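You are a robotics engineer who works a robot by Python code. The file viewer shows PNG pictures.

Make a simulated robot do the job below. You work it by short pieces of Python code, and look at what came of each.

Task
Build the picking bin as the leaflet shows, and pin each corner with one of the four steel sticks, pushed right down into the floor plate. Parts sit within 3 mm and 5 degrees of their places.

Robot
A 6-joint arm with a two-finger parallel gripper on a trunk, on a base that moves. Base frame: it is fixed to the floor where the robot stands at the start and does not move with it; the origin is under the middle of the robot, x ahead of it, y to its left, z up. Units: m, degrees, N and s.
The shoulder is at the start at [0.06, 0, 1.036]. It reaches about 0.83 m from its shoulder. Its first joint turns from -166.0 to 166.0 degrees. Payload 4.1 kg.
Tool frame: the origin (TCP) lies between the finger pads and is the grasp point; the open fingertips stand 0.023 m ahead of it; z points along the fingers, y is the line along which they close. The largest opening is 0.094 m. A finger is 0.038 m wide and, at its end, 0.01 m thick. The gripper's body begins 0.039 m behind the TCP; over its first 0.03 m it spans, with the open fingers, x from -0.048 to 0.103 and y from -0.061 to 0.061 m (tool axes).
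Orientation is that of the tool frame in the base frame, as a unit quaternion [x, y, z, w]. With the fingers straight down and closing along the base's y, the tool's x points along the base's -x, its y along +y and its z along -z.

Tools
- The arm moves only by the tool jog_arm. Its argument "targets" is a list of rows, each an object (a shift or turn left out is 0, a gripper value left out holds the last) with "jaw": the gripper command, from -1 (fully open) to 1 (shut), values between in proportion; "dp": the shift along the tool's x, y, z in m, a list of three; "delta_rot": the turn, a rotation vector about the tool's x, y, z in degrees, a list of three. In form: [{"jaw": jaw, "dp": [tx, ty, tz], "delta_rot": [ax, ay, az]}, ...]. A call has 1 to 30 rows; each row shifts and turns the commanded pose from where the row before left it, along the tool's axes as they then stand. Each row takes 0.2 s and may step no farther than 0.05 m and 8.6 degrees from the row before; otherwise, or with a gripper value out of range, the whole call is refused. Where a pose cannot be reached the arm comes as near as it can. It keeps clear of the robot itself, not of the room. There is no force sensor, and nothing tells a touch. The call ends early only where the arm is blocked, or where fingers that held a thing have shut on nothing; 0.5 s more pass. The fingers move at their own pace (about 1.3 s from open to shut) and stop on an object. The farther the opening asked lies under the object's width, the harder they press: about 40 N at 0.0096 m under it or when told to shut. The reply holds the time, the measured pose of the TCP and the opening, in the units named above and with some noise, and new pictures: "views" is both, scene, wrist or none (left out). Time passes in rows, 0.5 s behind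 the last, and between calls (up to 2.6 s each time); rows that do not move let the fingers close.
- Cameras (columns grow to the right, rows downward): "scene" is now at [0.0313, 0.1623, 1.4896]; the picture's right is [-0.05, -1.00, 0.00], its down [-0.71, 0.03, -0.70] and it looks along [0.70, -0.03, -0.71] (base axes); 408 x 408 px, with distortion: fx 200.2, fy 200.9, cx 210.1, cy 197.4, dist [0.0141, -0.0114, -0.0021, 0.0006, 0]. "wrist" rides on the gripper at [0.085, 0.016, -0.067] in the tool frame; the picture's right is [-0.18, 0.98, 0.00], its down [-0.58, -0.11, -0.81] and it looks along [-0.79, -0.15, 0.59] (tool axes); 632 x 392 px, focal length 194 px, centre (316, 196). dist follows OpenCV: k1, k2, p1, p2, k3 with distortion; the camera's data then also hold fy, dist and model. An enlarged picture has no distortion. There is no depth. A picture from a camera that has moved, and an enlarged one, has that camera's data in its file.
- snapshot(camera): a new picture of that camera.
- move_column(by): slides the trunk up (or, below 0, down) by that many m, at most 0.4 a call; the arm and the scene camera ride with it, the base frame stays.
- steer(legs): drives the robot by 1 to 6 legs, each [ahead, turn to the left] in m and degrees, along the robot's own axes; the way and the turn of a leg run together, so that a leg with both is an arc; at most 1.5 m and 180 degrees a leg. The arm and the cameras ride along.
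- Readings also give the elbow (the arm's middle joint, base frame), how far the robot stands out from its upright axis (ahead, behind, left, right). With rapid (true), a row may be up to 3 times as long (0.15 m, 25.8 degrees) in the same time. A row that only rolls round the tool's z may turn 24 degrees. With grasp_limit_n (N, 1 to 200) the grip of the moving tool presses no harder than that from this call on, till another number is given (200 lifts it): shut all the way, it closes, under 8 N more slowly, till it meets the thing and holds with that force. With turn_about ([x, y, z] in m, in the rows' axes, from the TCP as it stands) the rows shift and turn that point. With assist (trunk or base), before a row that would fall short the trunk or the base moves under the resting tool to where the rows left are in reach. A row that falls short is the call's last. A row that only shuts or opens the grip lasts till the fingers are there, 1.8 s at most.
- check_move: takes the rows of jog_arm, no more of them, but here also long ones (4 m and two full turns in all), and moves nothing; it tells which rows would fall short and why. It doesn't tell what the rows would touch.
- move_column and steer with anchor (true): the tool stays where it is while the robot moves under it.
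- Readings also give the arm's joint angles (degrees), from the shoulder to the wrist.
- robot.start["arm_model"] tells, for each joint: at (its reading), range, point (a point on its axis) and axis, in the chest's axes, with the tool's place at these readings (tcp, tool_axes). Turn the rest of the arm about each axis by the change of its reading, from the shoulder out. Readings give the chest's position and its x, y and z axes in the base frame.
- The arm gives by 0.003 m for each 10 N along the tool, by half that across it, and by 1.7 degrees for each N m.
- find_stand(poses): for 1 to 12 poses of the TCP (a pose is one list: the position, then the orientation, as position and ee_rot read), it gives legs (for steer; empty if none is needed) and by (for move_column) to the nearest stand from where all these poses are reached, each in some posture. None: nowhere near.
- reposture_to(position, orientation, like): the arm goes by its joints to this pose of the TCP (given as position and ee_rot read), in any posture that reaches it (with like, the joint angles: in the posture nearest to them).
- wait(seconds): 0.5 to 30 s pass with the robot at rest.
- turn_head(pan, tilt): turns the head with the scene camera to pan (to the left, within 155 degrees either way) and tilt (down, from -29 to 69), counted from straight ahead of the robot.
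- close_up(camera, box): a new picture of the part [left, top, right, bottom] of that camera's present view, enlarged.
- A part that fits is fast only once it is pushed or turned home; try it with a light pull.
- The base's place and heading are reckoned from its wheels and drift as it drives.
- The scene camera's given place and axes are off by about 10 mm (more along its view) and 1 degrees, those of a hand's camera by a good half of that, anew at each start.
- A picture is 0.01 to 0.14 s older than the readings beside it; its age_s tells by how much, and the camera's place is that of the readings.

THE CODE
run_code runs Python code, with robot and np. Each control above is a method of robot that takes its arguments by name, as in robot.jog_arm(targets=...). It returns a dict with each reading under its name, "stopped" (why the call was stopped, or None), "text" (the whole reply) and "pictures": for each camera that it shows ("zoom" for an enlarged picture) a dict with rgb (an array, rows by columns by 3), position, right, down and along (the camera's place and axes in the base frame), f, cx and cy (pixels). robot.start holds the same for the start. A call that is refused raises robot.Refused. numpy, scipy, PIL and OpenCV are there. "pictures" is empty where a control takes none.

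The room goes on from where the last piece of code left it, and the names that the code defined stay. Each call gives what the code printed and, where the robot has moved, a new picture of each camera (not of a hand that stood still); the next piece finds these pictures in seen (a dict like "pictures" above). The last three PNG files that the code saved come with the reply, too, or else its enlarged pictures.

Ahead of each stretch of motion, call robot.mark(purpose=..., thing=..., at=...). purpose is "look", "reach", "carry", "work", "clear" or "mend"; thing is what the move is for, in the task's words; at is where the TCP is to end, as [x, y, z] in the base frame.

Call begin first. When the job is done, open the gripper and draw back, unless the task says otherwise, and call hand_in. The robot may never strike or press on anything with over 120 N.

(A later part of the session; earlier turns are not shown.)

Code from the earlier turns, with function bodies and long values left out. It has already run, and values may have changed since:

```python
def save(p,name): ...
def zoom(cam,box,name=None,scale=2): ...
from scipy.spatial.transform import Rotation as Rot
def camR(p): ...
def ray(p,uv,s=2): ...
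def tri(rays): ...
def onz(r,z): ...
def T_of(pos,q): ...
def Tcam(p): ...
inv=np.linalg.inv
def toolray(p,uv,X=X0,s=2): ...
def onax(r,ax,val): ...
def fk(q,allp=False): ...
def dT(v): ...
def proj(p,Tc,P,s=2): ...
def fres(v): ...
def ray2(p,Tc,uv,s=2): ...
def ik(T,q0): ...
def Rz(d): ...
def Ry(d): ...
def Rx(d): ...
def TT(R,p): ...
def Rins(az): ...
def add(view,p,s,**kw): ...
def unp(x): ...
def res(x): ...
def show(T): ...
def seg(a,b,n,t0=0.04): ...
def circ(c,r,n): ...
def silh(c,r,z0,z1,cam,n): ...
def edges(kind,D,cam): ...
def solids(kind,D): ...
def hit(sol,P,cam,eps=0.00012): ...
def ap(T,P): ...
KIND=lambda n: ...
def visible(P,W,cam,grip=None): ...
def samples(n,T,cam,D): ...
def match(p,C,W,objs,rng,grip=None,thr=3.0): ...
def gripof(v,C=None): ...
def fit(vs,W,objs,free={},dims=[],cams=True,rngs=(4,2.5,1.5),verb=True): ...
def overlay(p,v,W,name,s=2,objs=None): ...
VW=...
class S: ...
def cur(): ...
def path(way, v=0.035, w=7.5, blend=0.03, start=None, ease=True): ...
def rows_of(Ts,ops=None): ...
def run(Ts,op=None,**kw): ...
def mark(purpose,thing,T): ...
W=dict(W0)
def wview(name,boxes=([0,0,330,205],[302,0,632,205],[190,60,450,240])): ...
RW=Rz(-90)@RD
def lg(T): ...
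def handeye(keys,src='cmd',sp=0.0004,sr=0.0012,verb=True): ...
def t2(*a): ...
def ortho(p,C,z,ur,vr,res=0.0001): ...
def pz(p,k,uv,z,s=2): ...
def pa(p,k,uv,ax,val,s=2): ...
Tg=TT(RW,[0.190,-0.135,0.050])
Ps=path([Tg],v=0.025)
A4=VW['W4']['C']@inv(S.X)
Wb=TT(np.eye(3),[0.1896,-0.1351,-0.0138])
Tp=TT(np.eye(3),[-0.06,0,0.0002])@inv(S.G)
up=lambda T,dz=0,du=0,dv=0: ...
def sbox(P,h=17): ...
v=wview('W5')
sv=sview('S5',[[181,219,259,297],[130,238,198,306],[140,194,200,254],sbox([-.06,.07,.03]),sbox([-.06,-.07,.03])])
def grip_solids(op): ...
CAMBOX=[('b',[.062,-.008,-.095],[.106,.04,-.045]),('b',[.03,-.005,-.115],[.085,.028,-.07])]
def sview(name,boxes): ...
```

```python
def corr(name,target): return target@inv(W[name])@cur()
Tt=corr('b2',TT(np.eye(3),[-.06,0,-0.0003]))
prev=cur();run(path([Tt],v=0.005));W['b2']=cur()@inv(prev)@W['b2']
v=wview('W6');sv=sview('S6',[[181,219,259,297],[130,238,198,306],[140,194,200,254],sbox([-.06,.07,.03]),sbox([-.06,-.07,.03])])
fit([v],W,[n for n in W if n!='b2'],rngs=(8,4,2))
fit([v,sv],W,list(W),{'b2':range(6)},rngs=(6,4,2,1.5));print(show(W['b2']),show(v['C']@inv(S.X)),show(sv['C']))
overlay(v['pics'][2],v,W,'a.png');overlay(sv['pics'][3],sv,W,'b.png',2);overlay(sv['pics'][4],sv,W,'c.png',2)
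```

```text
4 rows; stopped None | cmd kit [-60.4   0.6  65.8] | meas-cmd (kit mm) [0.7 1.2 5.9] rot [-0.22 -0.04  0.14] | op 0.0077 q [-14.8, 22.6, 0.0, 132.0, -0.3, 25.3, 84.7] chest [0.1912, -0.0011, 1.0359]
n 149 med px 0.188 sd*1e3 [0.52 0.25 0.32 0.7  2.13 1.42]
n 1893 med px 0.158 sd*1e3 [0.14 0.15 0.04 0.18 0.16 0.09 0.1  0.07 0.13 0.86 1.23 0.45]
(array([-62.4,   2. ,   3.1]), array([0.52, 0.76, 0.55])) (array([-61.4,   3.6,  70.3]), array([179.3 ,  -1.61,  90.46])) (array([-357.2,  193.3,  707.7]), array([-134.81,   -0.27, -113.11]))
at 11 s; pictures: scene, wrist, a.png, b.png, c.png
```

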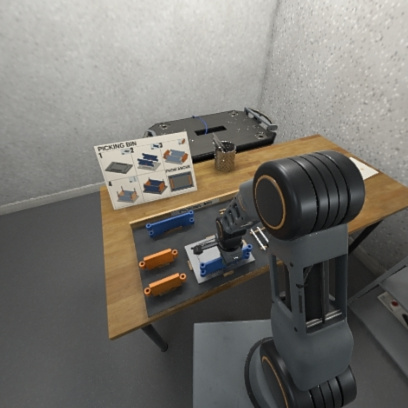

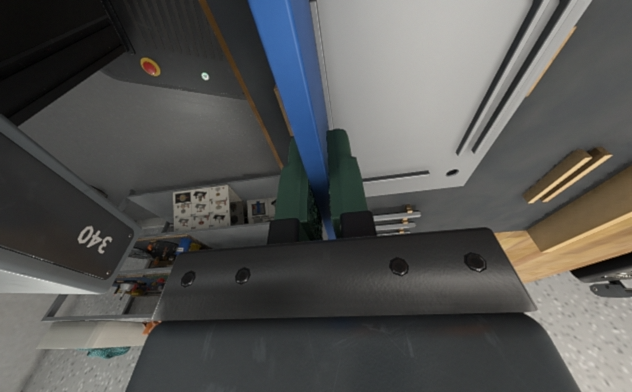

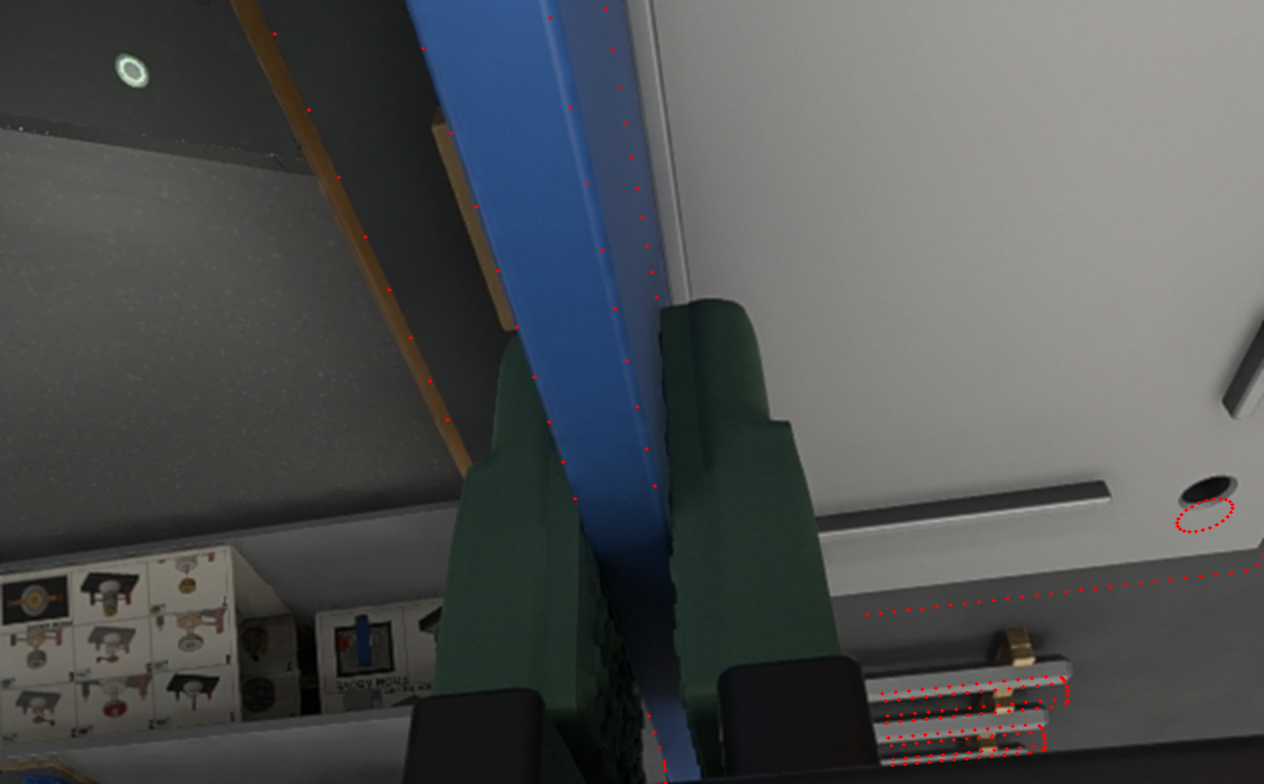

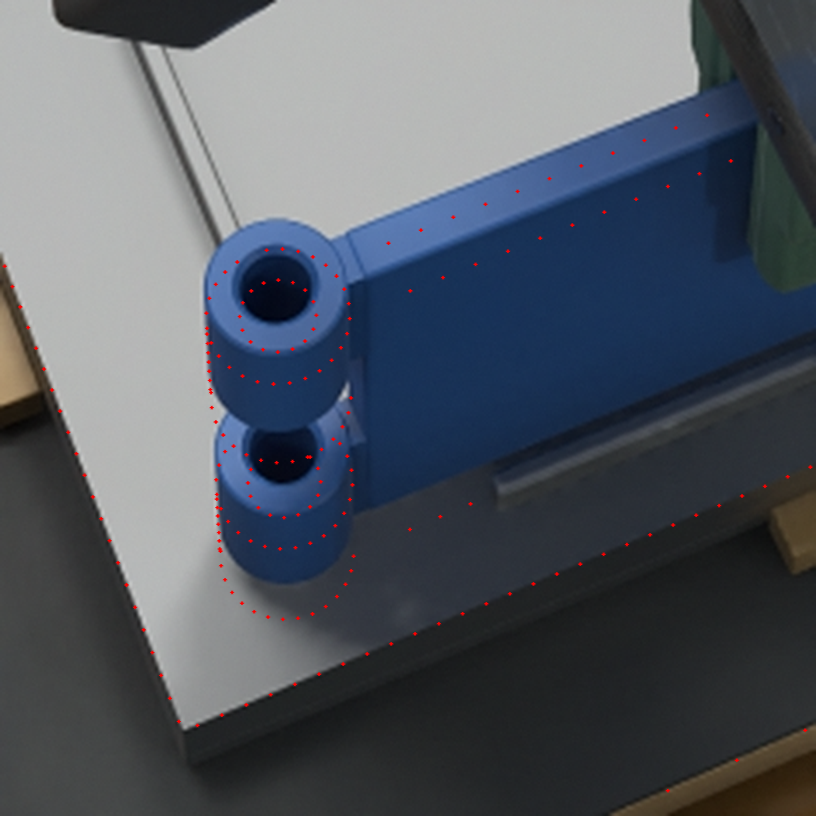

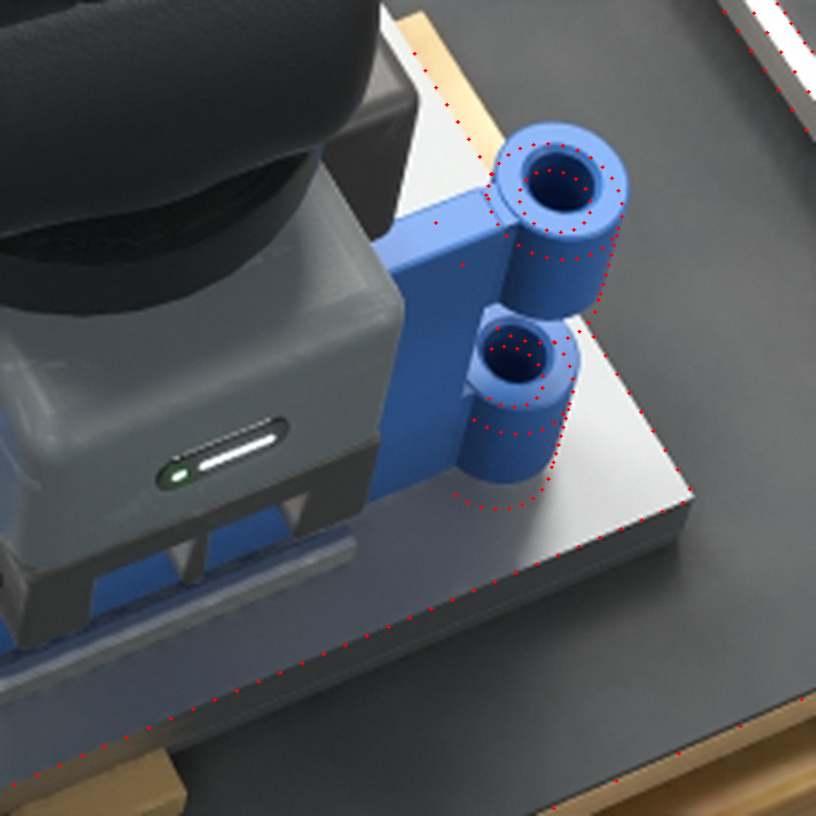

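```python
W['b2']=TT(np.eye(3),[-.0595,0,0.006]);v['C']=up(cur(),0.005,0.0005)@S.X;sv['C']=S.CS.copy()
fit([v],W,[n for n in W if n!='b2'],rngs=(8,4,2));print(show(v['C']@inv(S.X)))
fit([v,sv],W,list(W),{'b2':range(6)},rngs=(6,4,2,1.5));print(show(W['b2']),show(v['C']@inv(S.X)),show(sv['C']))
zz=zoom('wrist',[280,0,385,66]);overlay(zz,v,W,'a.png');overlay(sv['pics'][3],sv,W,'b.png',2)
zz2=zoom('wrist',[280,66,385,132]);overlay(zz2,v,W,'c.png')
```

```text
n 302 med px 0.097 sd*1e3 [0.1  0.05 0.05 0.17 0.37 0.32]
(array([-59.9,   1.4,  71.3]), array([179.94,   0.13,  90.07]))
n 2352 med px 0.151 sd*1e3 [0.13 0.14 0.04 0.17 0.15 0.09 0.04 0.03 0.08 0.38 0.41 0.2 ]
(array([-59.4,   0.4,   6.3]), array([-0.04, -0.02, -0.18])) (array([-60. ,   1.6,  71.2]), array([179.9 ,   0.15,  90.05])) (array([-357.2,  193.3,  707.7]), array([-134.81,   -0.27, -113.11]))
at 11 s; pictures: a.png, b.png, c.png
```

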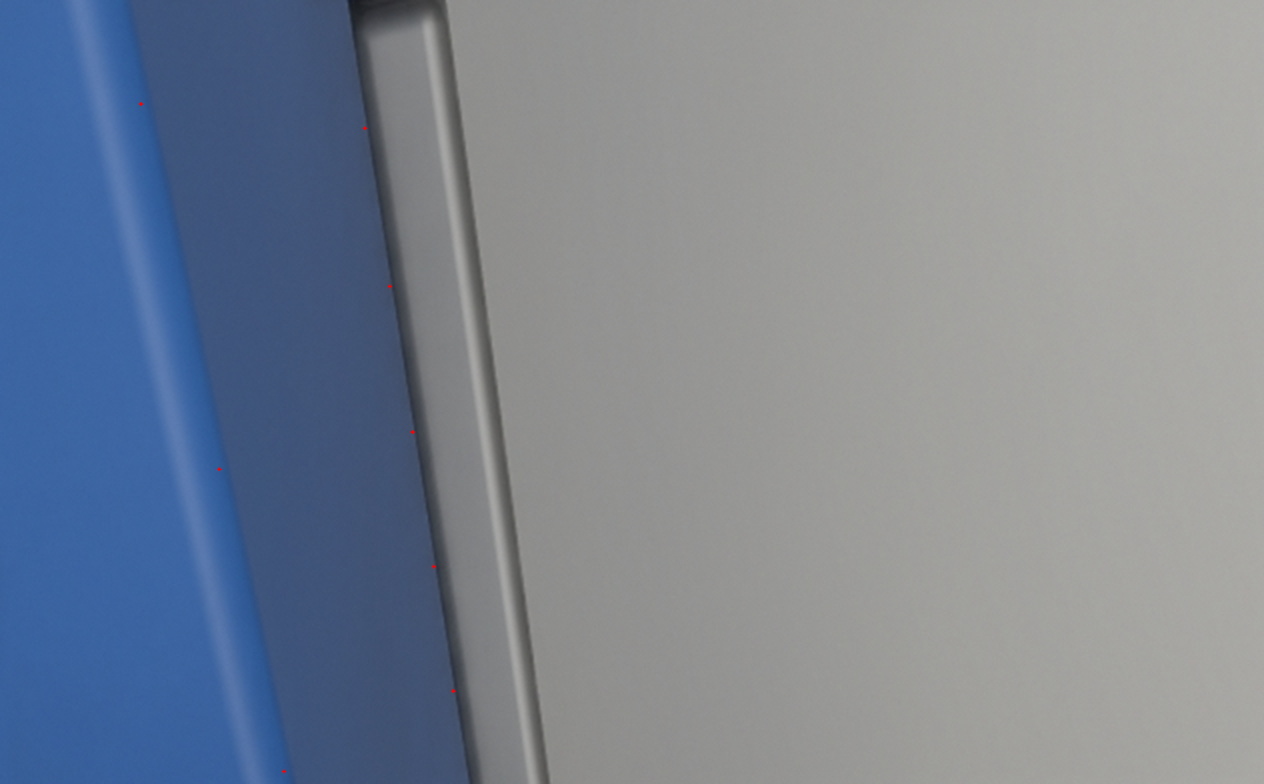

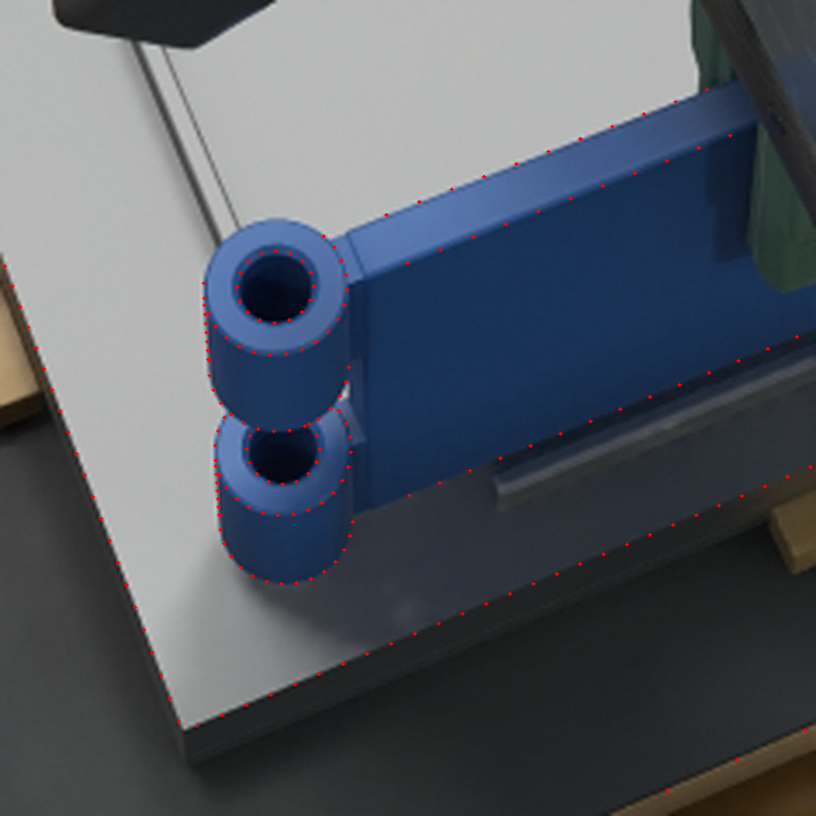

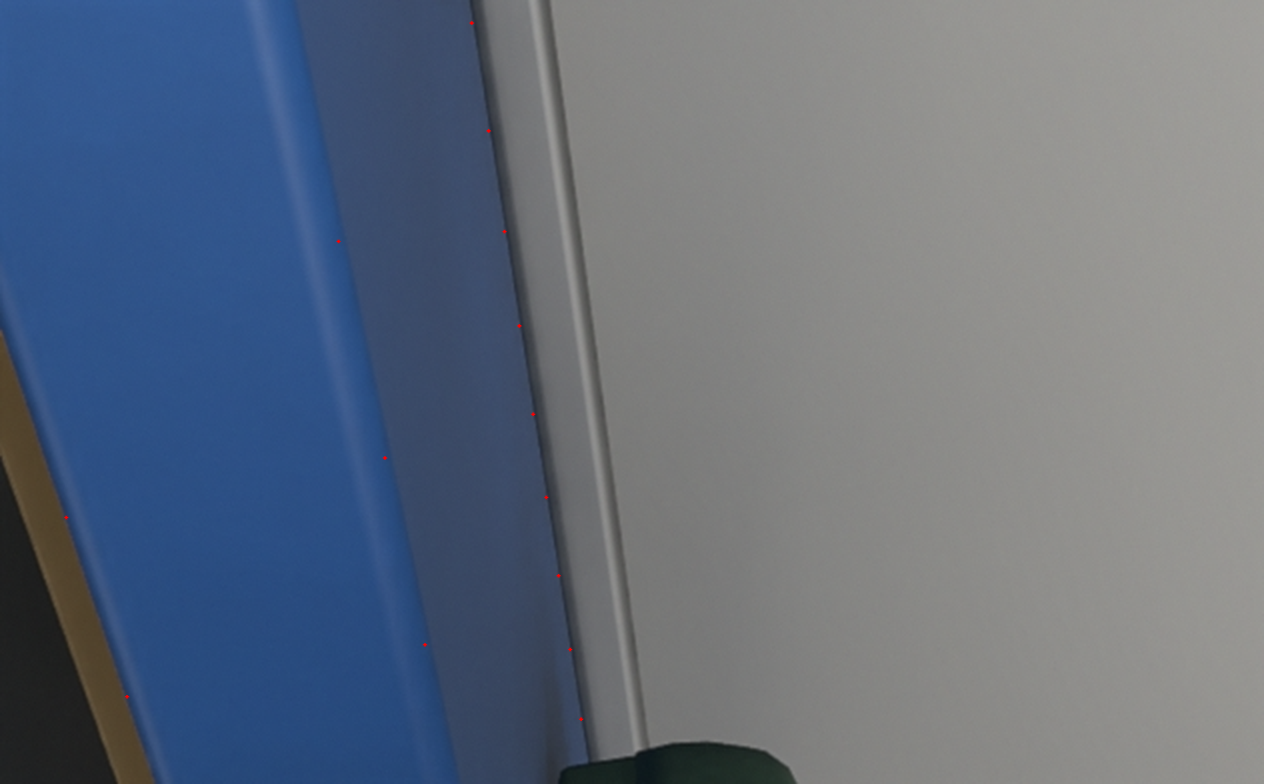

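```python
mark('mend','first blue long wall',Tt)
c=cur();T1_=TT(Rz(0.12)@c[:3,:3],c[:3,3]+[-.0007,-.0004,0.0055]);T2_=up(T1_,-0.0055)
run([up(c,0.004),T1_,T1_,up(T1_,-.002),up(T1_,-.004),T2_])
def measdev():
    c,m,r=S.log[-1];return S.K[:3,:3].T@(m[:3,3]-c[:3,3])
dz=measdev()[2];dz=0 if dz<0.003 else 0.006
W['b2']=TT(np.eye(3),[-.06,0,dz])
v=wview('W7');v['C']=up(cur(),dz-.0008)@S.X;sv=sview('S7',[[181,219,259,297],[130,238,198,306],[140,194,200,254],sbox([-.06,.07,.03]),sbox([-.06,-.07,.03])])
fit([v],W,[n for n in W if n!='b2'],rngs=(8,4,2))
fit([v,sv],W,list(W),{'b2':range(6)},rngs=(6,4,2,1.5));print(show(W['b2']),show(v['C']@inv(S.X)),show(sv['C']))
overlay(v['pics'][2],v,W,'a.png');overlay(sv['pics'][3],sv,W,'b.png',2);overlay(sv['pics'][4],sv,W,'c.png',2)
```

```text
6 rows; stopped None | cmd kit [-61.1   0.2  65.8] | meas-cmd (kit mm) [-1.   2.8  0.9] rot [-0.22 -0.04  0.02] | op 0.0077 q [-14.8, 23.3, 0.0, 132.3, -0.4, 24.3, 84.8] chest [0.1919, -0.0007, 1.0357]
n 300 med px 0.099 sd*1e3 [0.1  0.05 0.06 0.16 0.37 0.31]
n 2328 med px 0.149 sd*1e3 [0.13 0.14 0.04 0.17 0.15 0.09 0.04 0.03 0.07 0.38 0.45 0.2 ]
(array([-60.4,   0.1,   1. ]), array([-0.07, -0.04, -0.12])) (array([-61. ,   1.2,  65.8]), array([179.9 ,   0.16,  90.12])) (array([-356.3,  192.9,  707.3]), array([-134.85,   -0.27, -113.11]))
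at 13 s; pictures: scene, wrist, a.png, b.png, c.png
```

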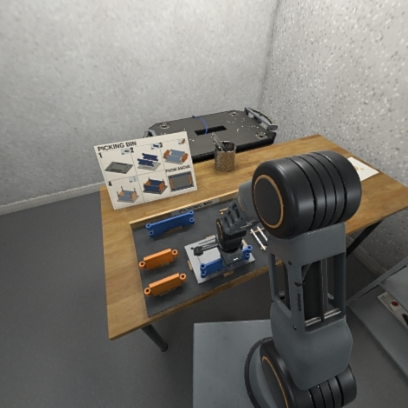

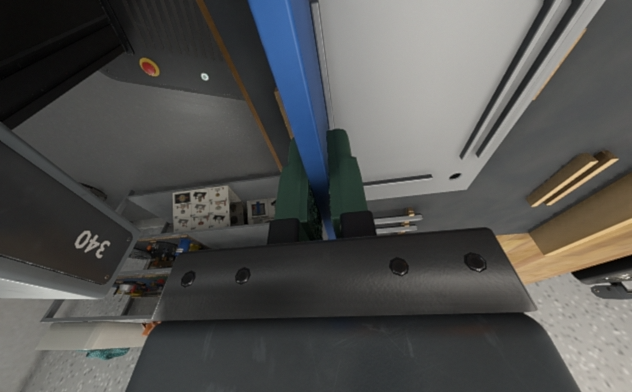

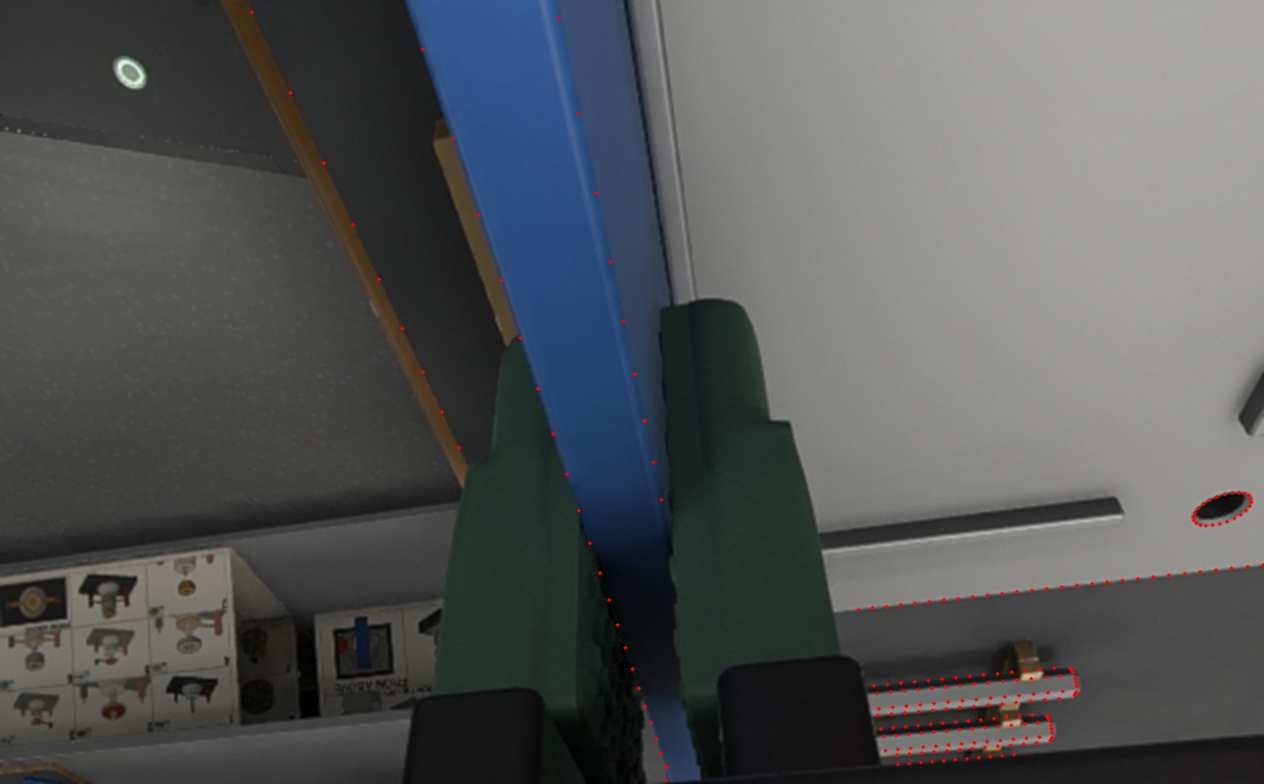

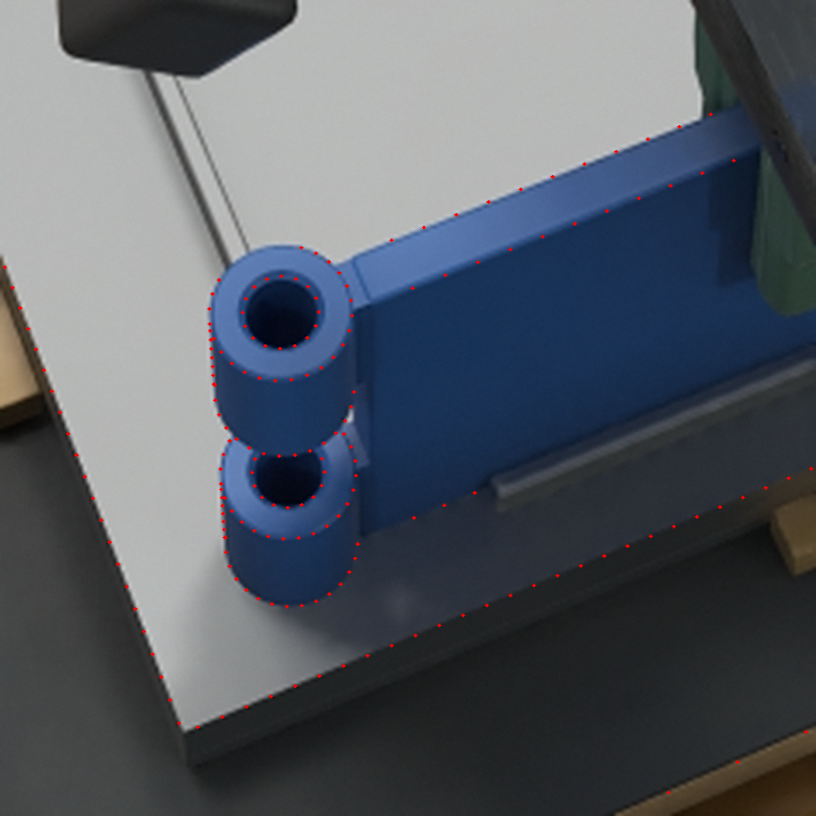

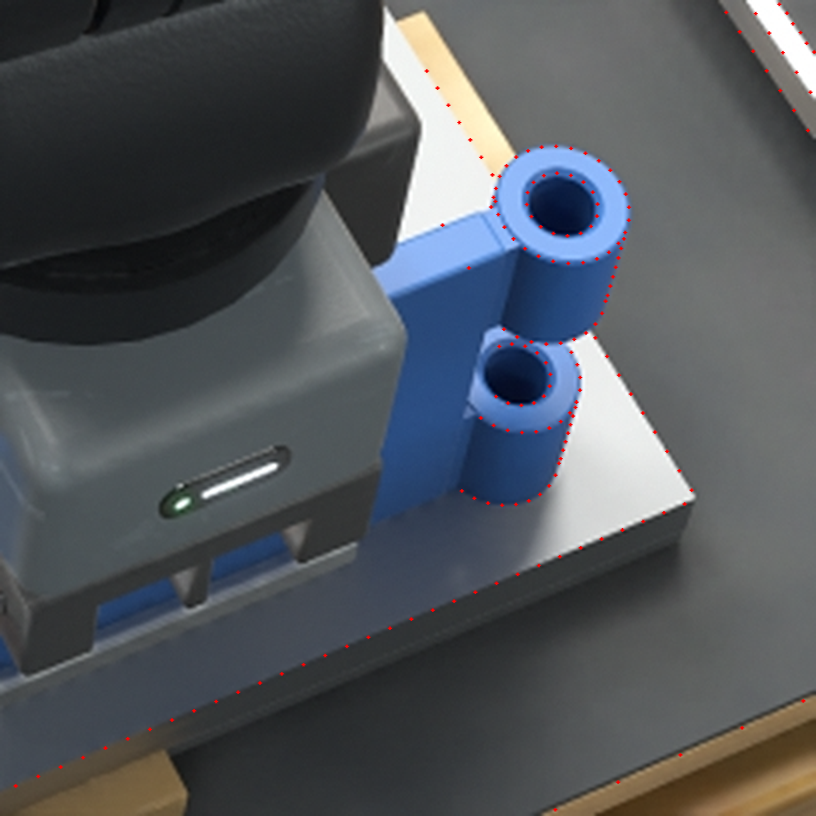

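```python
c=up(cur(),-0.001,0.0002)
mark('carry','first blue long wall',c)
run([c])
mark('clear','first blue long wall',up(c,0.05))
Ps=[c]+path([up(c,0.05)],start=c,v=0.03);run(Ps,op=0.036)
v=wview('W8');sv=sview('S8',[[181,219,259,297],[130,238,198,306],[140,194,200,254],sbox([-.06,.07,.03]),sbox([-.06,-.07,.03])])
W['b2']=TT(np.eye(3),[-.0602,0,0.0003])
fit([v],W,list(W),rngs=(8,4,2))
fit([v,sv],W,list(W),{'b2':range(6)},rngs=(6,4,2,1.5));print(show(W['b2']),show(v['C']@inv(S.X)),show(sv['C']))
overlay(v['pics'][2],v,W,'a.png');overlay(sv['pics'][0],sv,W,'b.png',2)
```

```text
1 rows; stopped None | cmd kit [-60.9   0.2  64.8] | meas-cmd (kit mm) [-1.1  2.7  1.4] rot [-0.22 -0.04  0.02] | op 0.0078 q [-14.7, 23.4, 0.0, 132.2, -0.2, 24.3, 84.7] chest [0.1918, -0.0007, 1.0357]
4 rows; stopped None | cmd kit [-60.9   0.2 114.8] | meas-cmd (kit mm) [1.1 3.3 0. ] rot [-0.22 -0.04  0.02] | op 0.0354 q [-14.8, 14.8, 0.0, 132.1, -0.2, 33.0, 84.7] chest [0.1917, -0.0007, 1.0357]
n 741 med px 0.126 sd*1e3 [0.03 0.05 0.04 0.18 0.16 0.13]
n 2665 med px 0.136 sd*1e3 [0.11 0.12 0.03 0.15 0.13 0.07 0.03 0.03 0.04 0.31 0.37 0.16]
(array([-60.2,   0.3,   0.2]), array([-0.08,  0.04, -0.15])) (array([-61. ,   1.3, 115.2]), array([179.89,   0.09,  90.15])) (array([-356.4,  192.9,  707.4]), array([-134.85,   -0.27, -113.1 ]))
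at 16 s; pictures: scene, wrist, a.png, b.png
```

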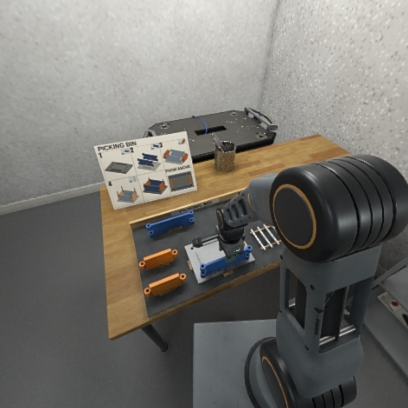

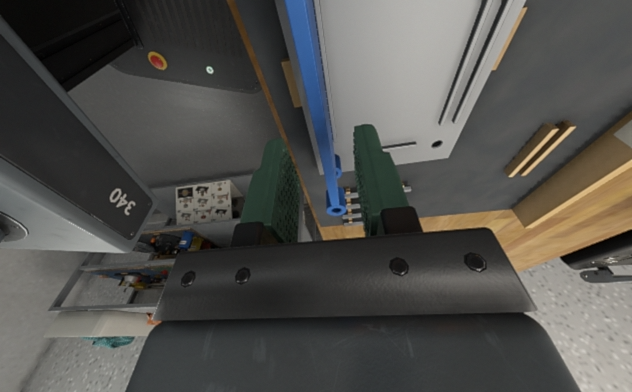

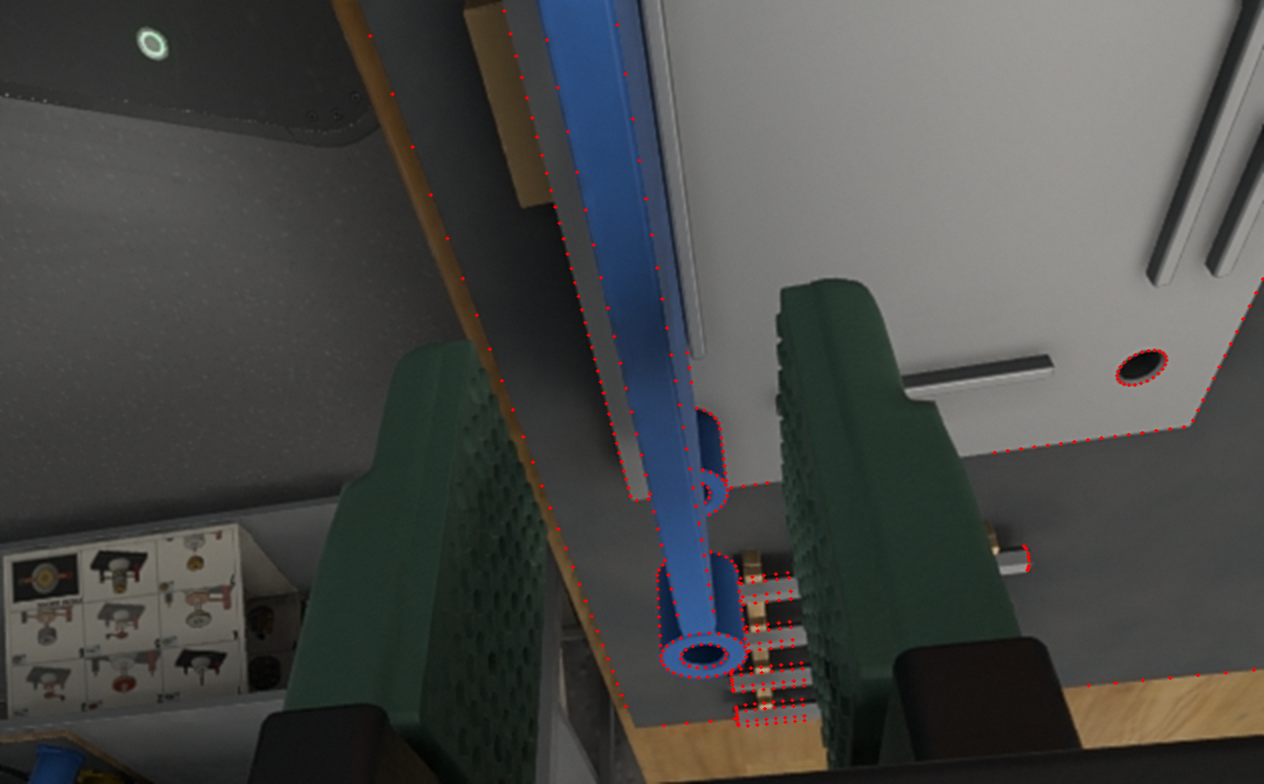

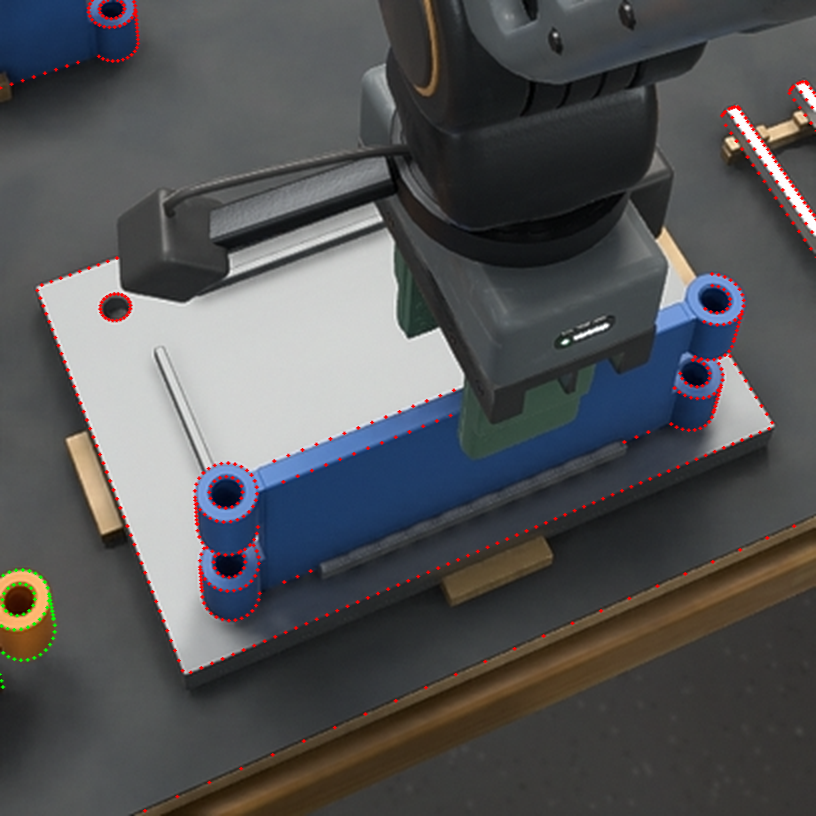

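```python
RW2=Rz(0.2)@RW
Tg=TT(RW2,[0.190,0.135,0.050])
mark('reach','second blue long wall',Tg)
Ps=path([up(Tg,0.075),Tg],blend=0.03);print(np.round([p[:3,3]*1000 for p in Ps]))
run(Ps+[Tg],op=[0.036]*len(Ps)+[0.0])
v=wview('W9')
fit([v],W,[n for n in W if n!='b1'],rngs=(8,4,2,1.5));print(show(v['C']@inv(S.X)),show(cur()))
for p,n in zip(v['pics'][:2],'abc'):overlay(p,v,W,n+'.png')
```

```text
[[-47.   8. 115.]
 [-18.  23. 117.]
 [ 11.  39. 118.]
 [ 40.  54. 119.]
 [ 69.  70. 120.]
 [ 98.  85. 121.]
 [126. 101. 122.]
 [155. 116. 124.]
 [180. 129. 120.]
 [190. 135.  99.]
 [190. 135.  66.]
 [190. 135.  50.]]
13 rows; stopped None | cmd kit [190. 135.  50.] | meas-cmd (kit mm) [-1.1  2.6  0.4] rot [-0.11  0.3   0.26] | op 0.0076 q [-30.3, 60.3, 0.0, 63.6, -0.1, 56.4, 100.0] chest [0.1916, -0.0007, 1.0357]
n 260 med px 0.119 sd*1e3 [0.06 0.04 0.03 0.22 0.29 0.15]
(array([191. , 134.5,  50.7]), array([-179.79,    0.13,   90.22])) (array([190., 135.,  50.]), array([180. ,   0. ,  90.2]))
at 19 s; pictures: scene, wrist, a.png, b.png
```

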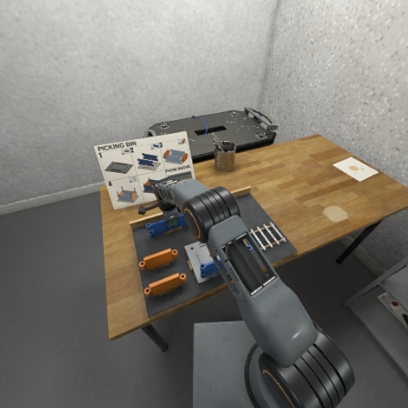

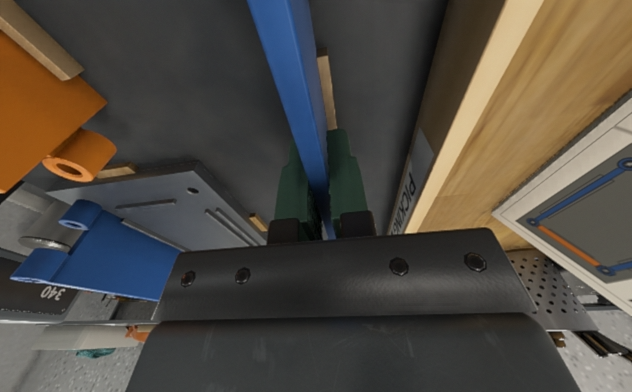

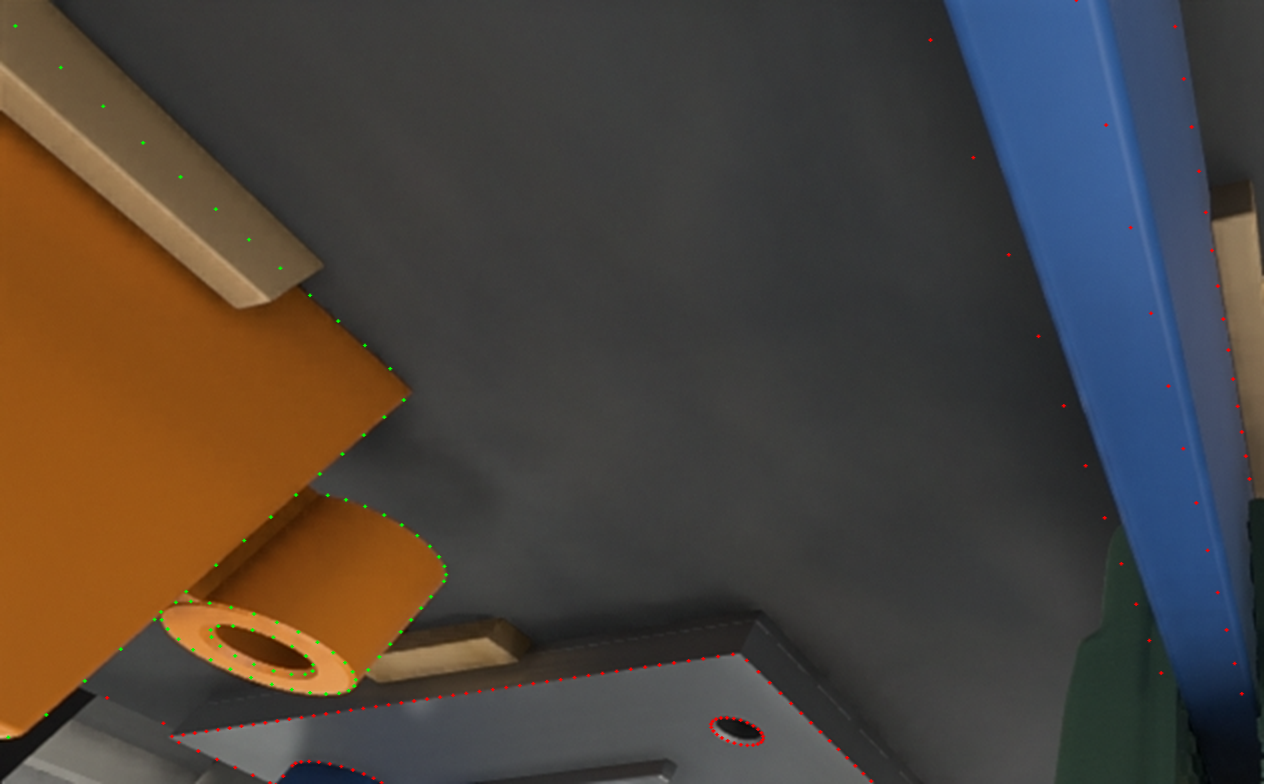

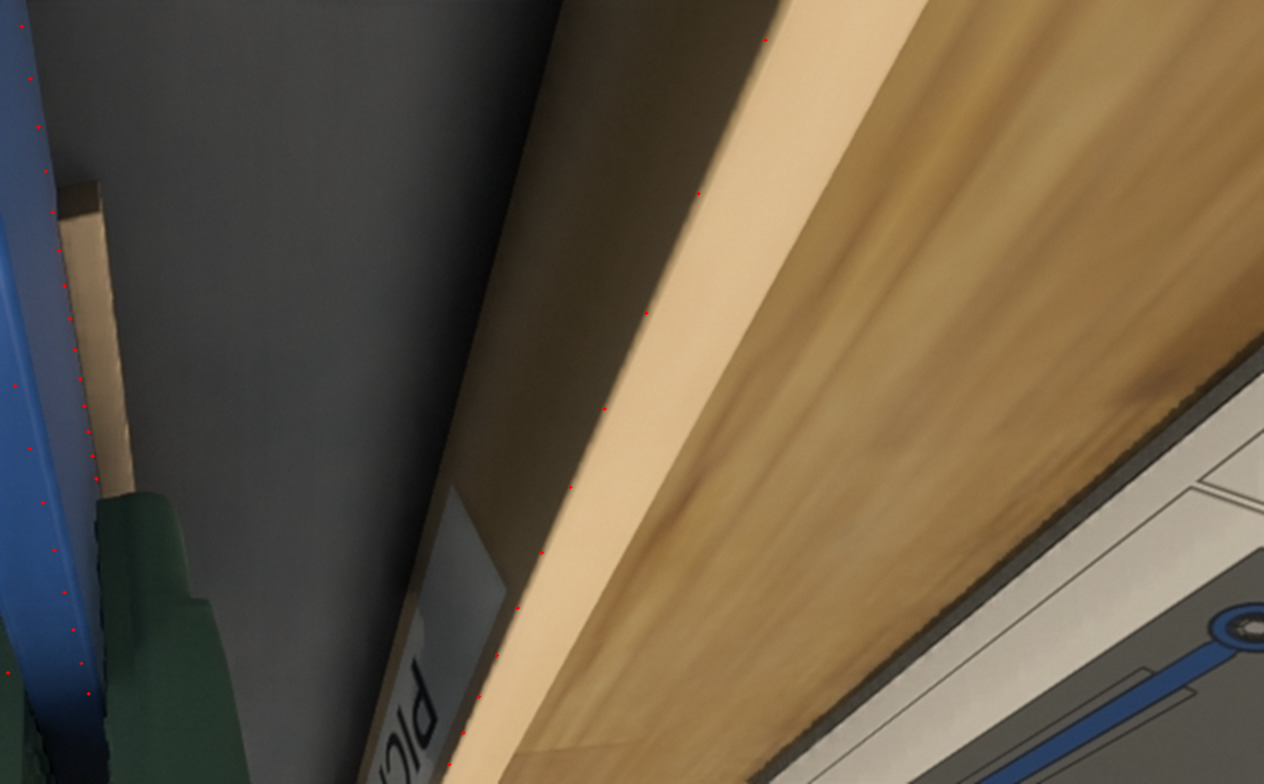

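```python
S.G=TT(Rot.from_euler('xyz',[-179.95,0,90.25],degrees=True).as_matrix(),[0.0004,0.0005,0.0645])
Tp=TT(np.eye(3),[0.06,0,0.0003])@inv(S.G)
mark('carry','second blue long wall',Tp)
Ps=path([up(Tg,0.055),up(Tp,0.045),up(Tp,0.014)],blend=0.022)+[up(Tp,0.0095)]
run(Ps)
W['b1']=cur()@S.G
def bluecheck(tag,u):
    v=wview('W'+tag);sv=sview('S'+tag,[[181,219,259,297],[130,238,198,306],sbox([u,.07,.03]),sbox([u,-.07,.03])])
    fit([v],W,[n for n in W if n!='b1'],rngs=(8,4,2));W['b1']=v['C']@inv(S.X)@S.G;print('by wrist',show(W['b1']))
    fit([v,sv],W,list(W),{'b1':range(6)},rngs=(6,4,2,1.5));print(show(W['b1']),show(v['C']@inv(S.X)),show(sv['C']))
    overlay(v['pics'][2],v,W,'a.png');overlay(sv['pics'][2],sv,W,'b.png',2);overlay(sv['pics'][0],sv,W,'c.png',2)
    return v,sv
v,sv=bluecheck('10',.06)
```

```text
10 rows; stopped None | cmd kit [59.5 -0.3 74.3] | meas-cmd (kit mm) [-0.8  2.8  1.1] rot [-0.08  0.14  0.12] | op 0.0075 q [-16.1, 35.7, 0.0, 105.9, -0.2, 38.4, 86.0] chest [0.192, -0.0007, 1.0357]
n 186 med px 0.195 sd*1e3 [0.06 0.12 0.08 0.46 0.33 0.35]
by wrist (array([60.1, -0.5, 11.3]), array([-0.05,  0.13, -0.11]))
n 2028 med px 0.144 sd*1e3 [0.14 0.14 0.05 0.19 0.16 0.09 0.02 0.02 0.04 0.31 0.27 0.22]
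(array([60.2, -0.3, 11.4]), array([-0.1 ,  0.14, -0.1 ])) (array([59.7, -0.8, 75.8]), array([-179.87,    0.09,   90.16])) (array([-356. ,  193.2,  707. ]), array([-134.84,   -0.3 , -113.11]))
at 22 s; pictures: scene, wrist, a.png, b.png, c.png
```

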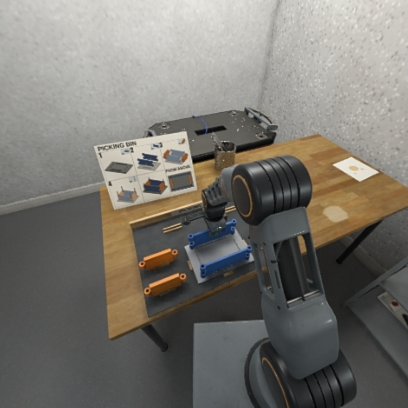

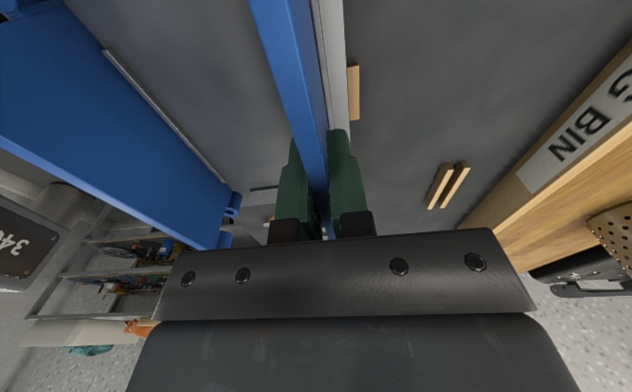

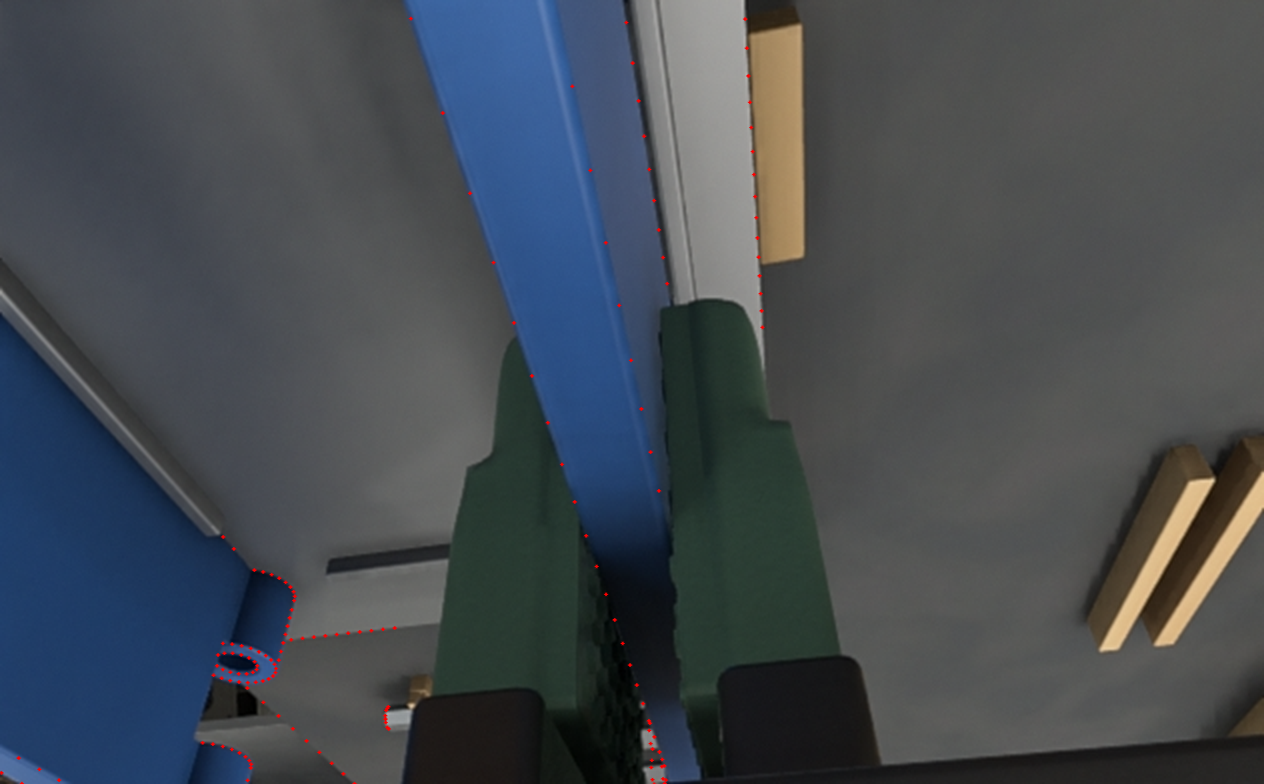

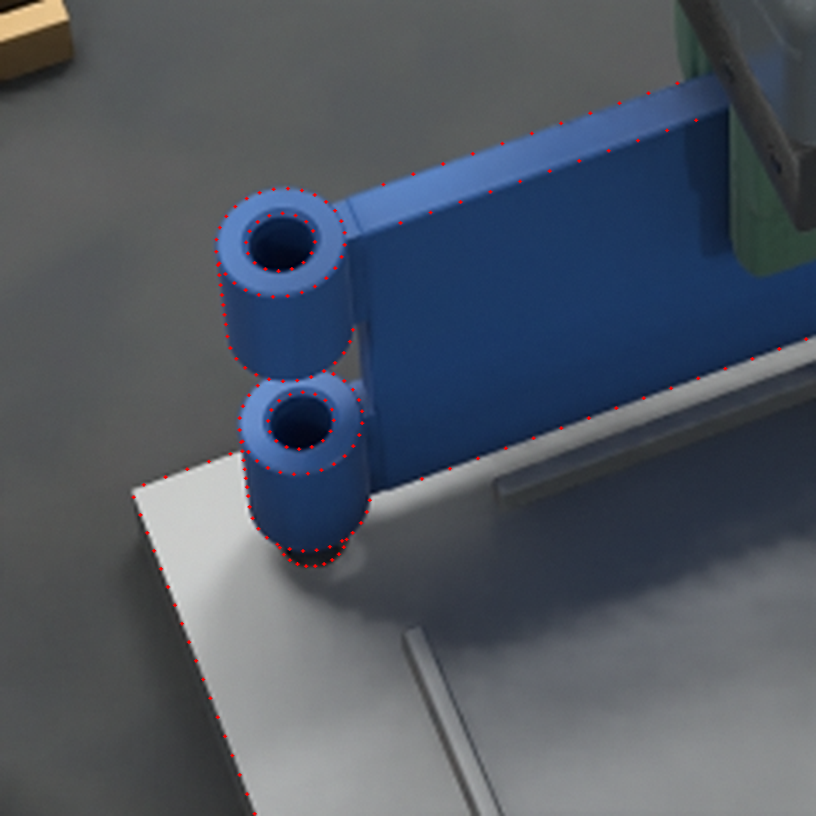

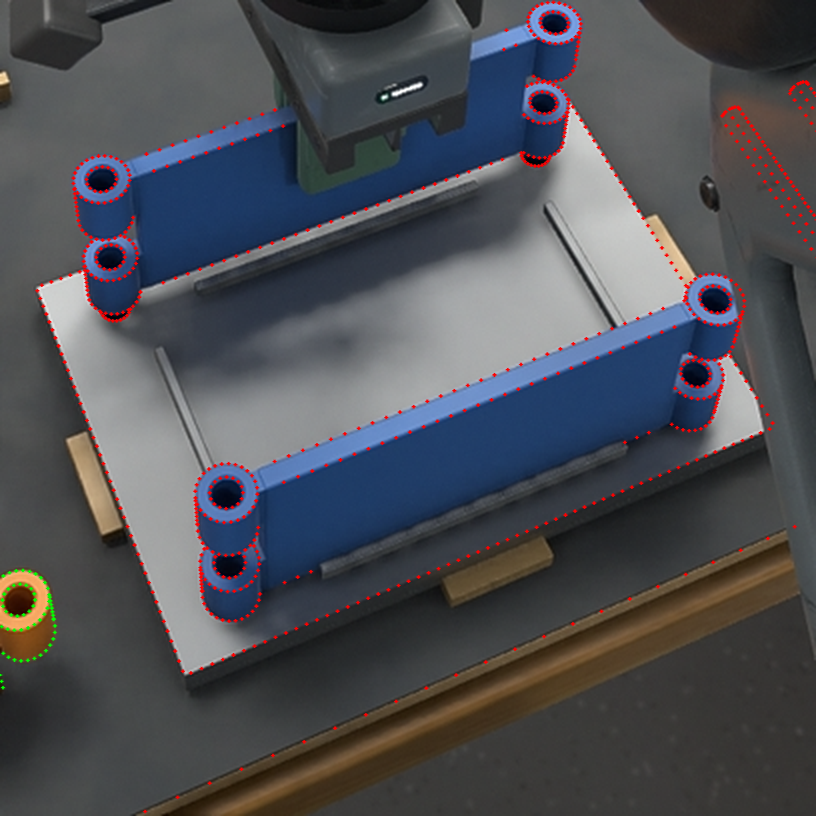

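```python
c=cur();Tt=TT(Rz(0.1)@c[:3,:3],c[:3,3]+[-.0002,.0003,-0.0112])
run([up(Tt,.0095),up(Tt,.0075),up(Tt,.0055),up(Tt,.0035),up(Tt,.0015),Tt])
v,sv=bluecheck('11',.06)
```

```text
6 rows; stopped None | cmd kit [59.3 -0.  63.1] | meas-cmd (kit mm) [0.7 3.2 1.5] rot [-0.06  0.3   0.11] | op 0.0075 q [-16.2, 37.4, 0.0, 105.4, -0.2, 37.4, 85.9] chest [0.1915, -0.0009, 1.0357]
n 139 med px 0.141 sd*1e3 [0.04 0.16 0.14 0.53 0.3  0.4 ]
by wrist (array([60.6,  0. , -0.3]), array([-0.14,  0.25, -0.02]))
n 1814 med px 0.143 sd*1e3 [0.14 0.16 0.05 0.21 0.16 0.1  0.04 0.02 0.04 0.32 0.58 0.23]
(array([60.7,  0.1, -0.1]), array([-0.12,  0.26, -0.02])) (array([60.4, -0.1, 64.2]), array([-179.75,    0.2 ,   90.25])) (array([-356.8,  193.2,  707. ]), array([-134.8 ,   -0.28, -113.12]))
at 23 s; pictures: scene, wrist, a.png, b.png, c.png
```

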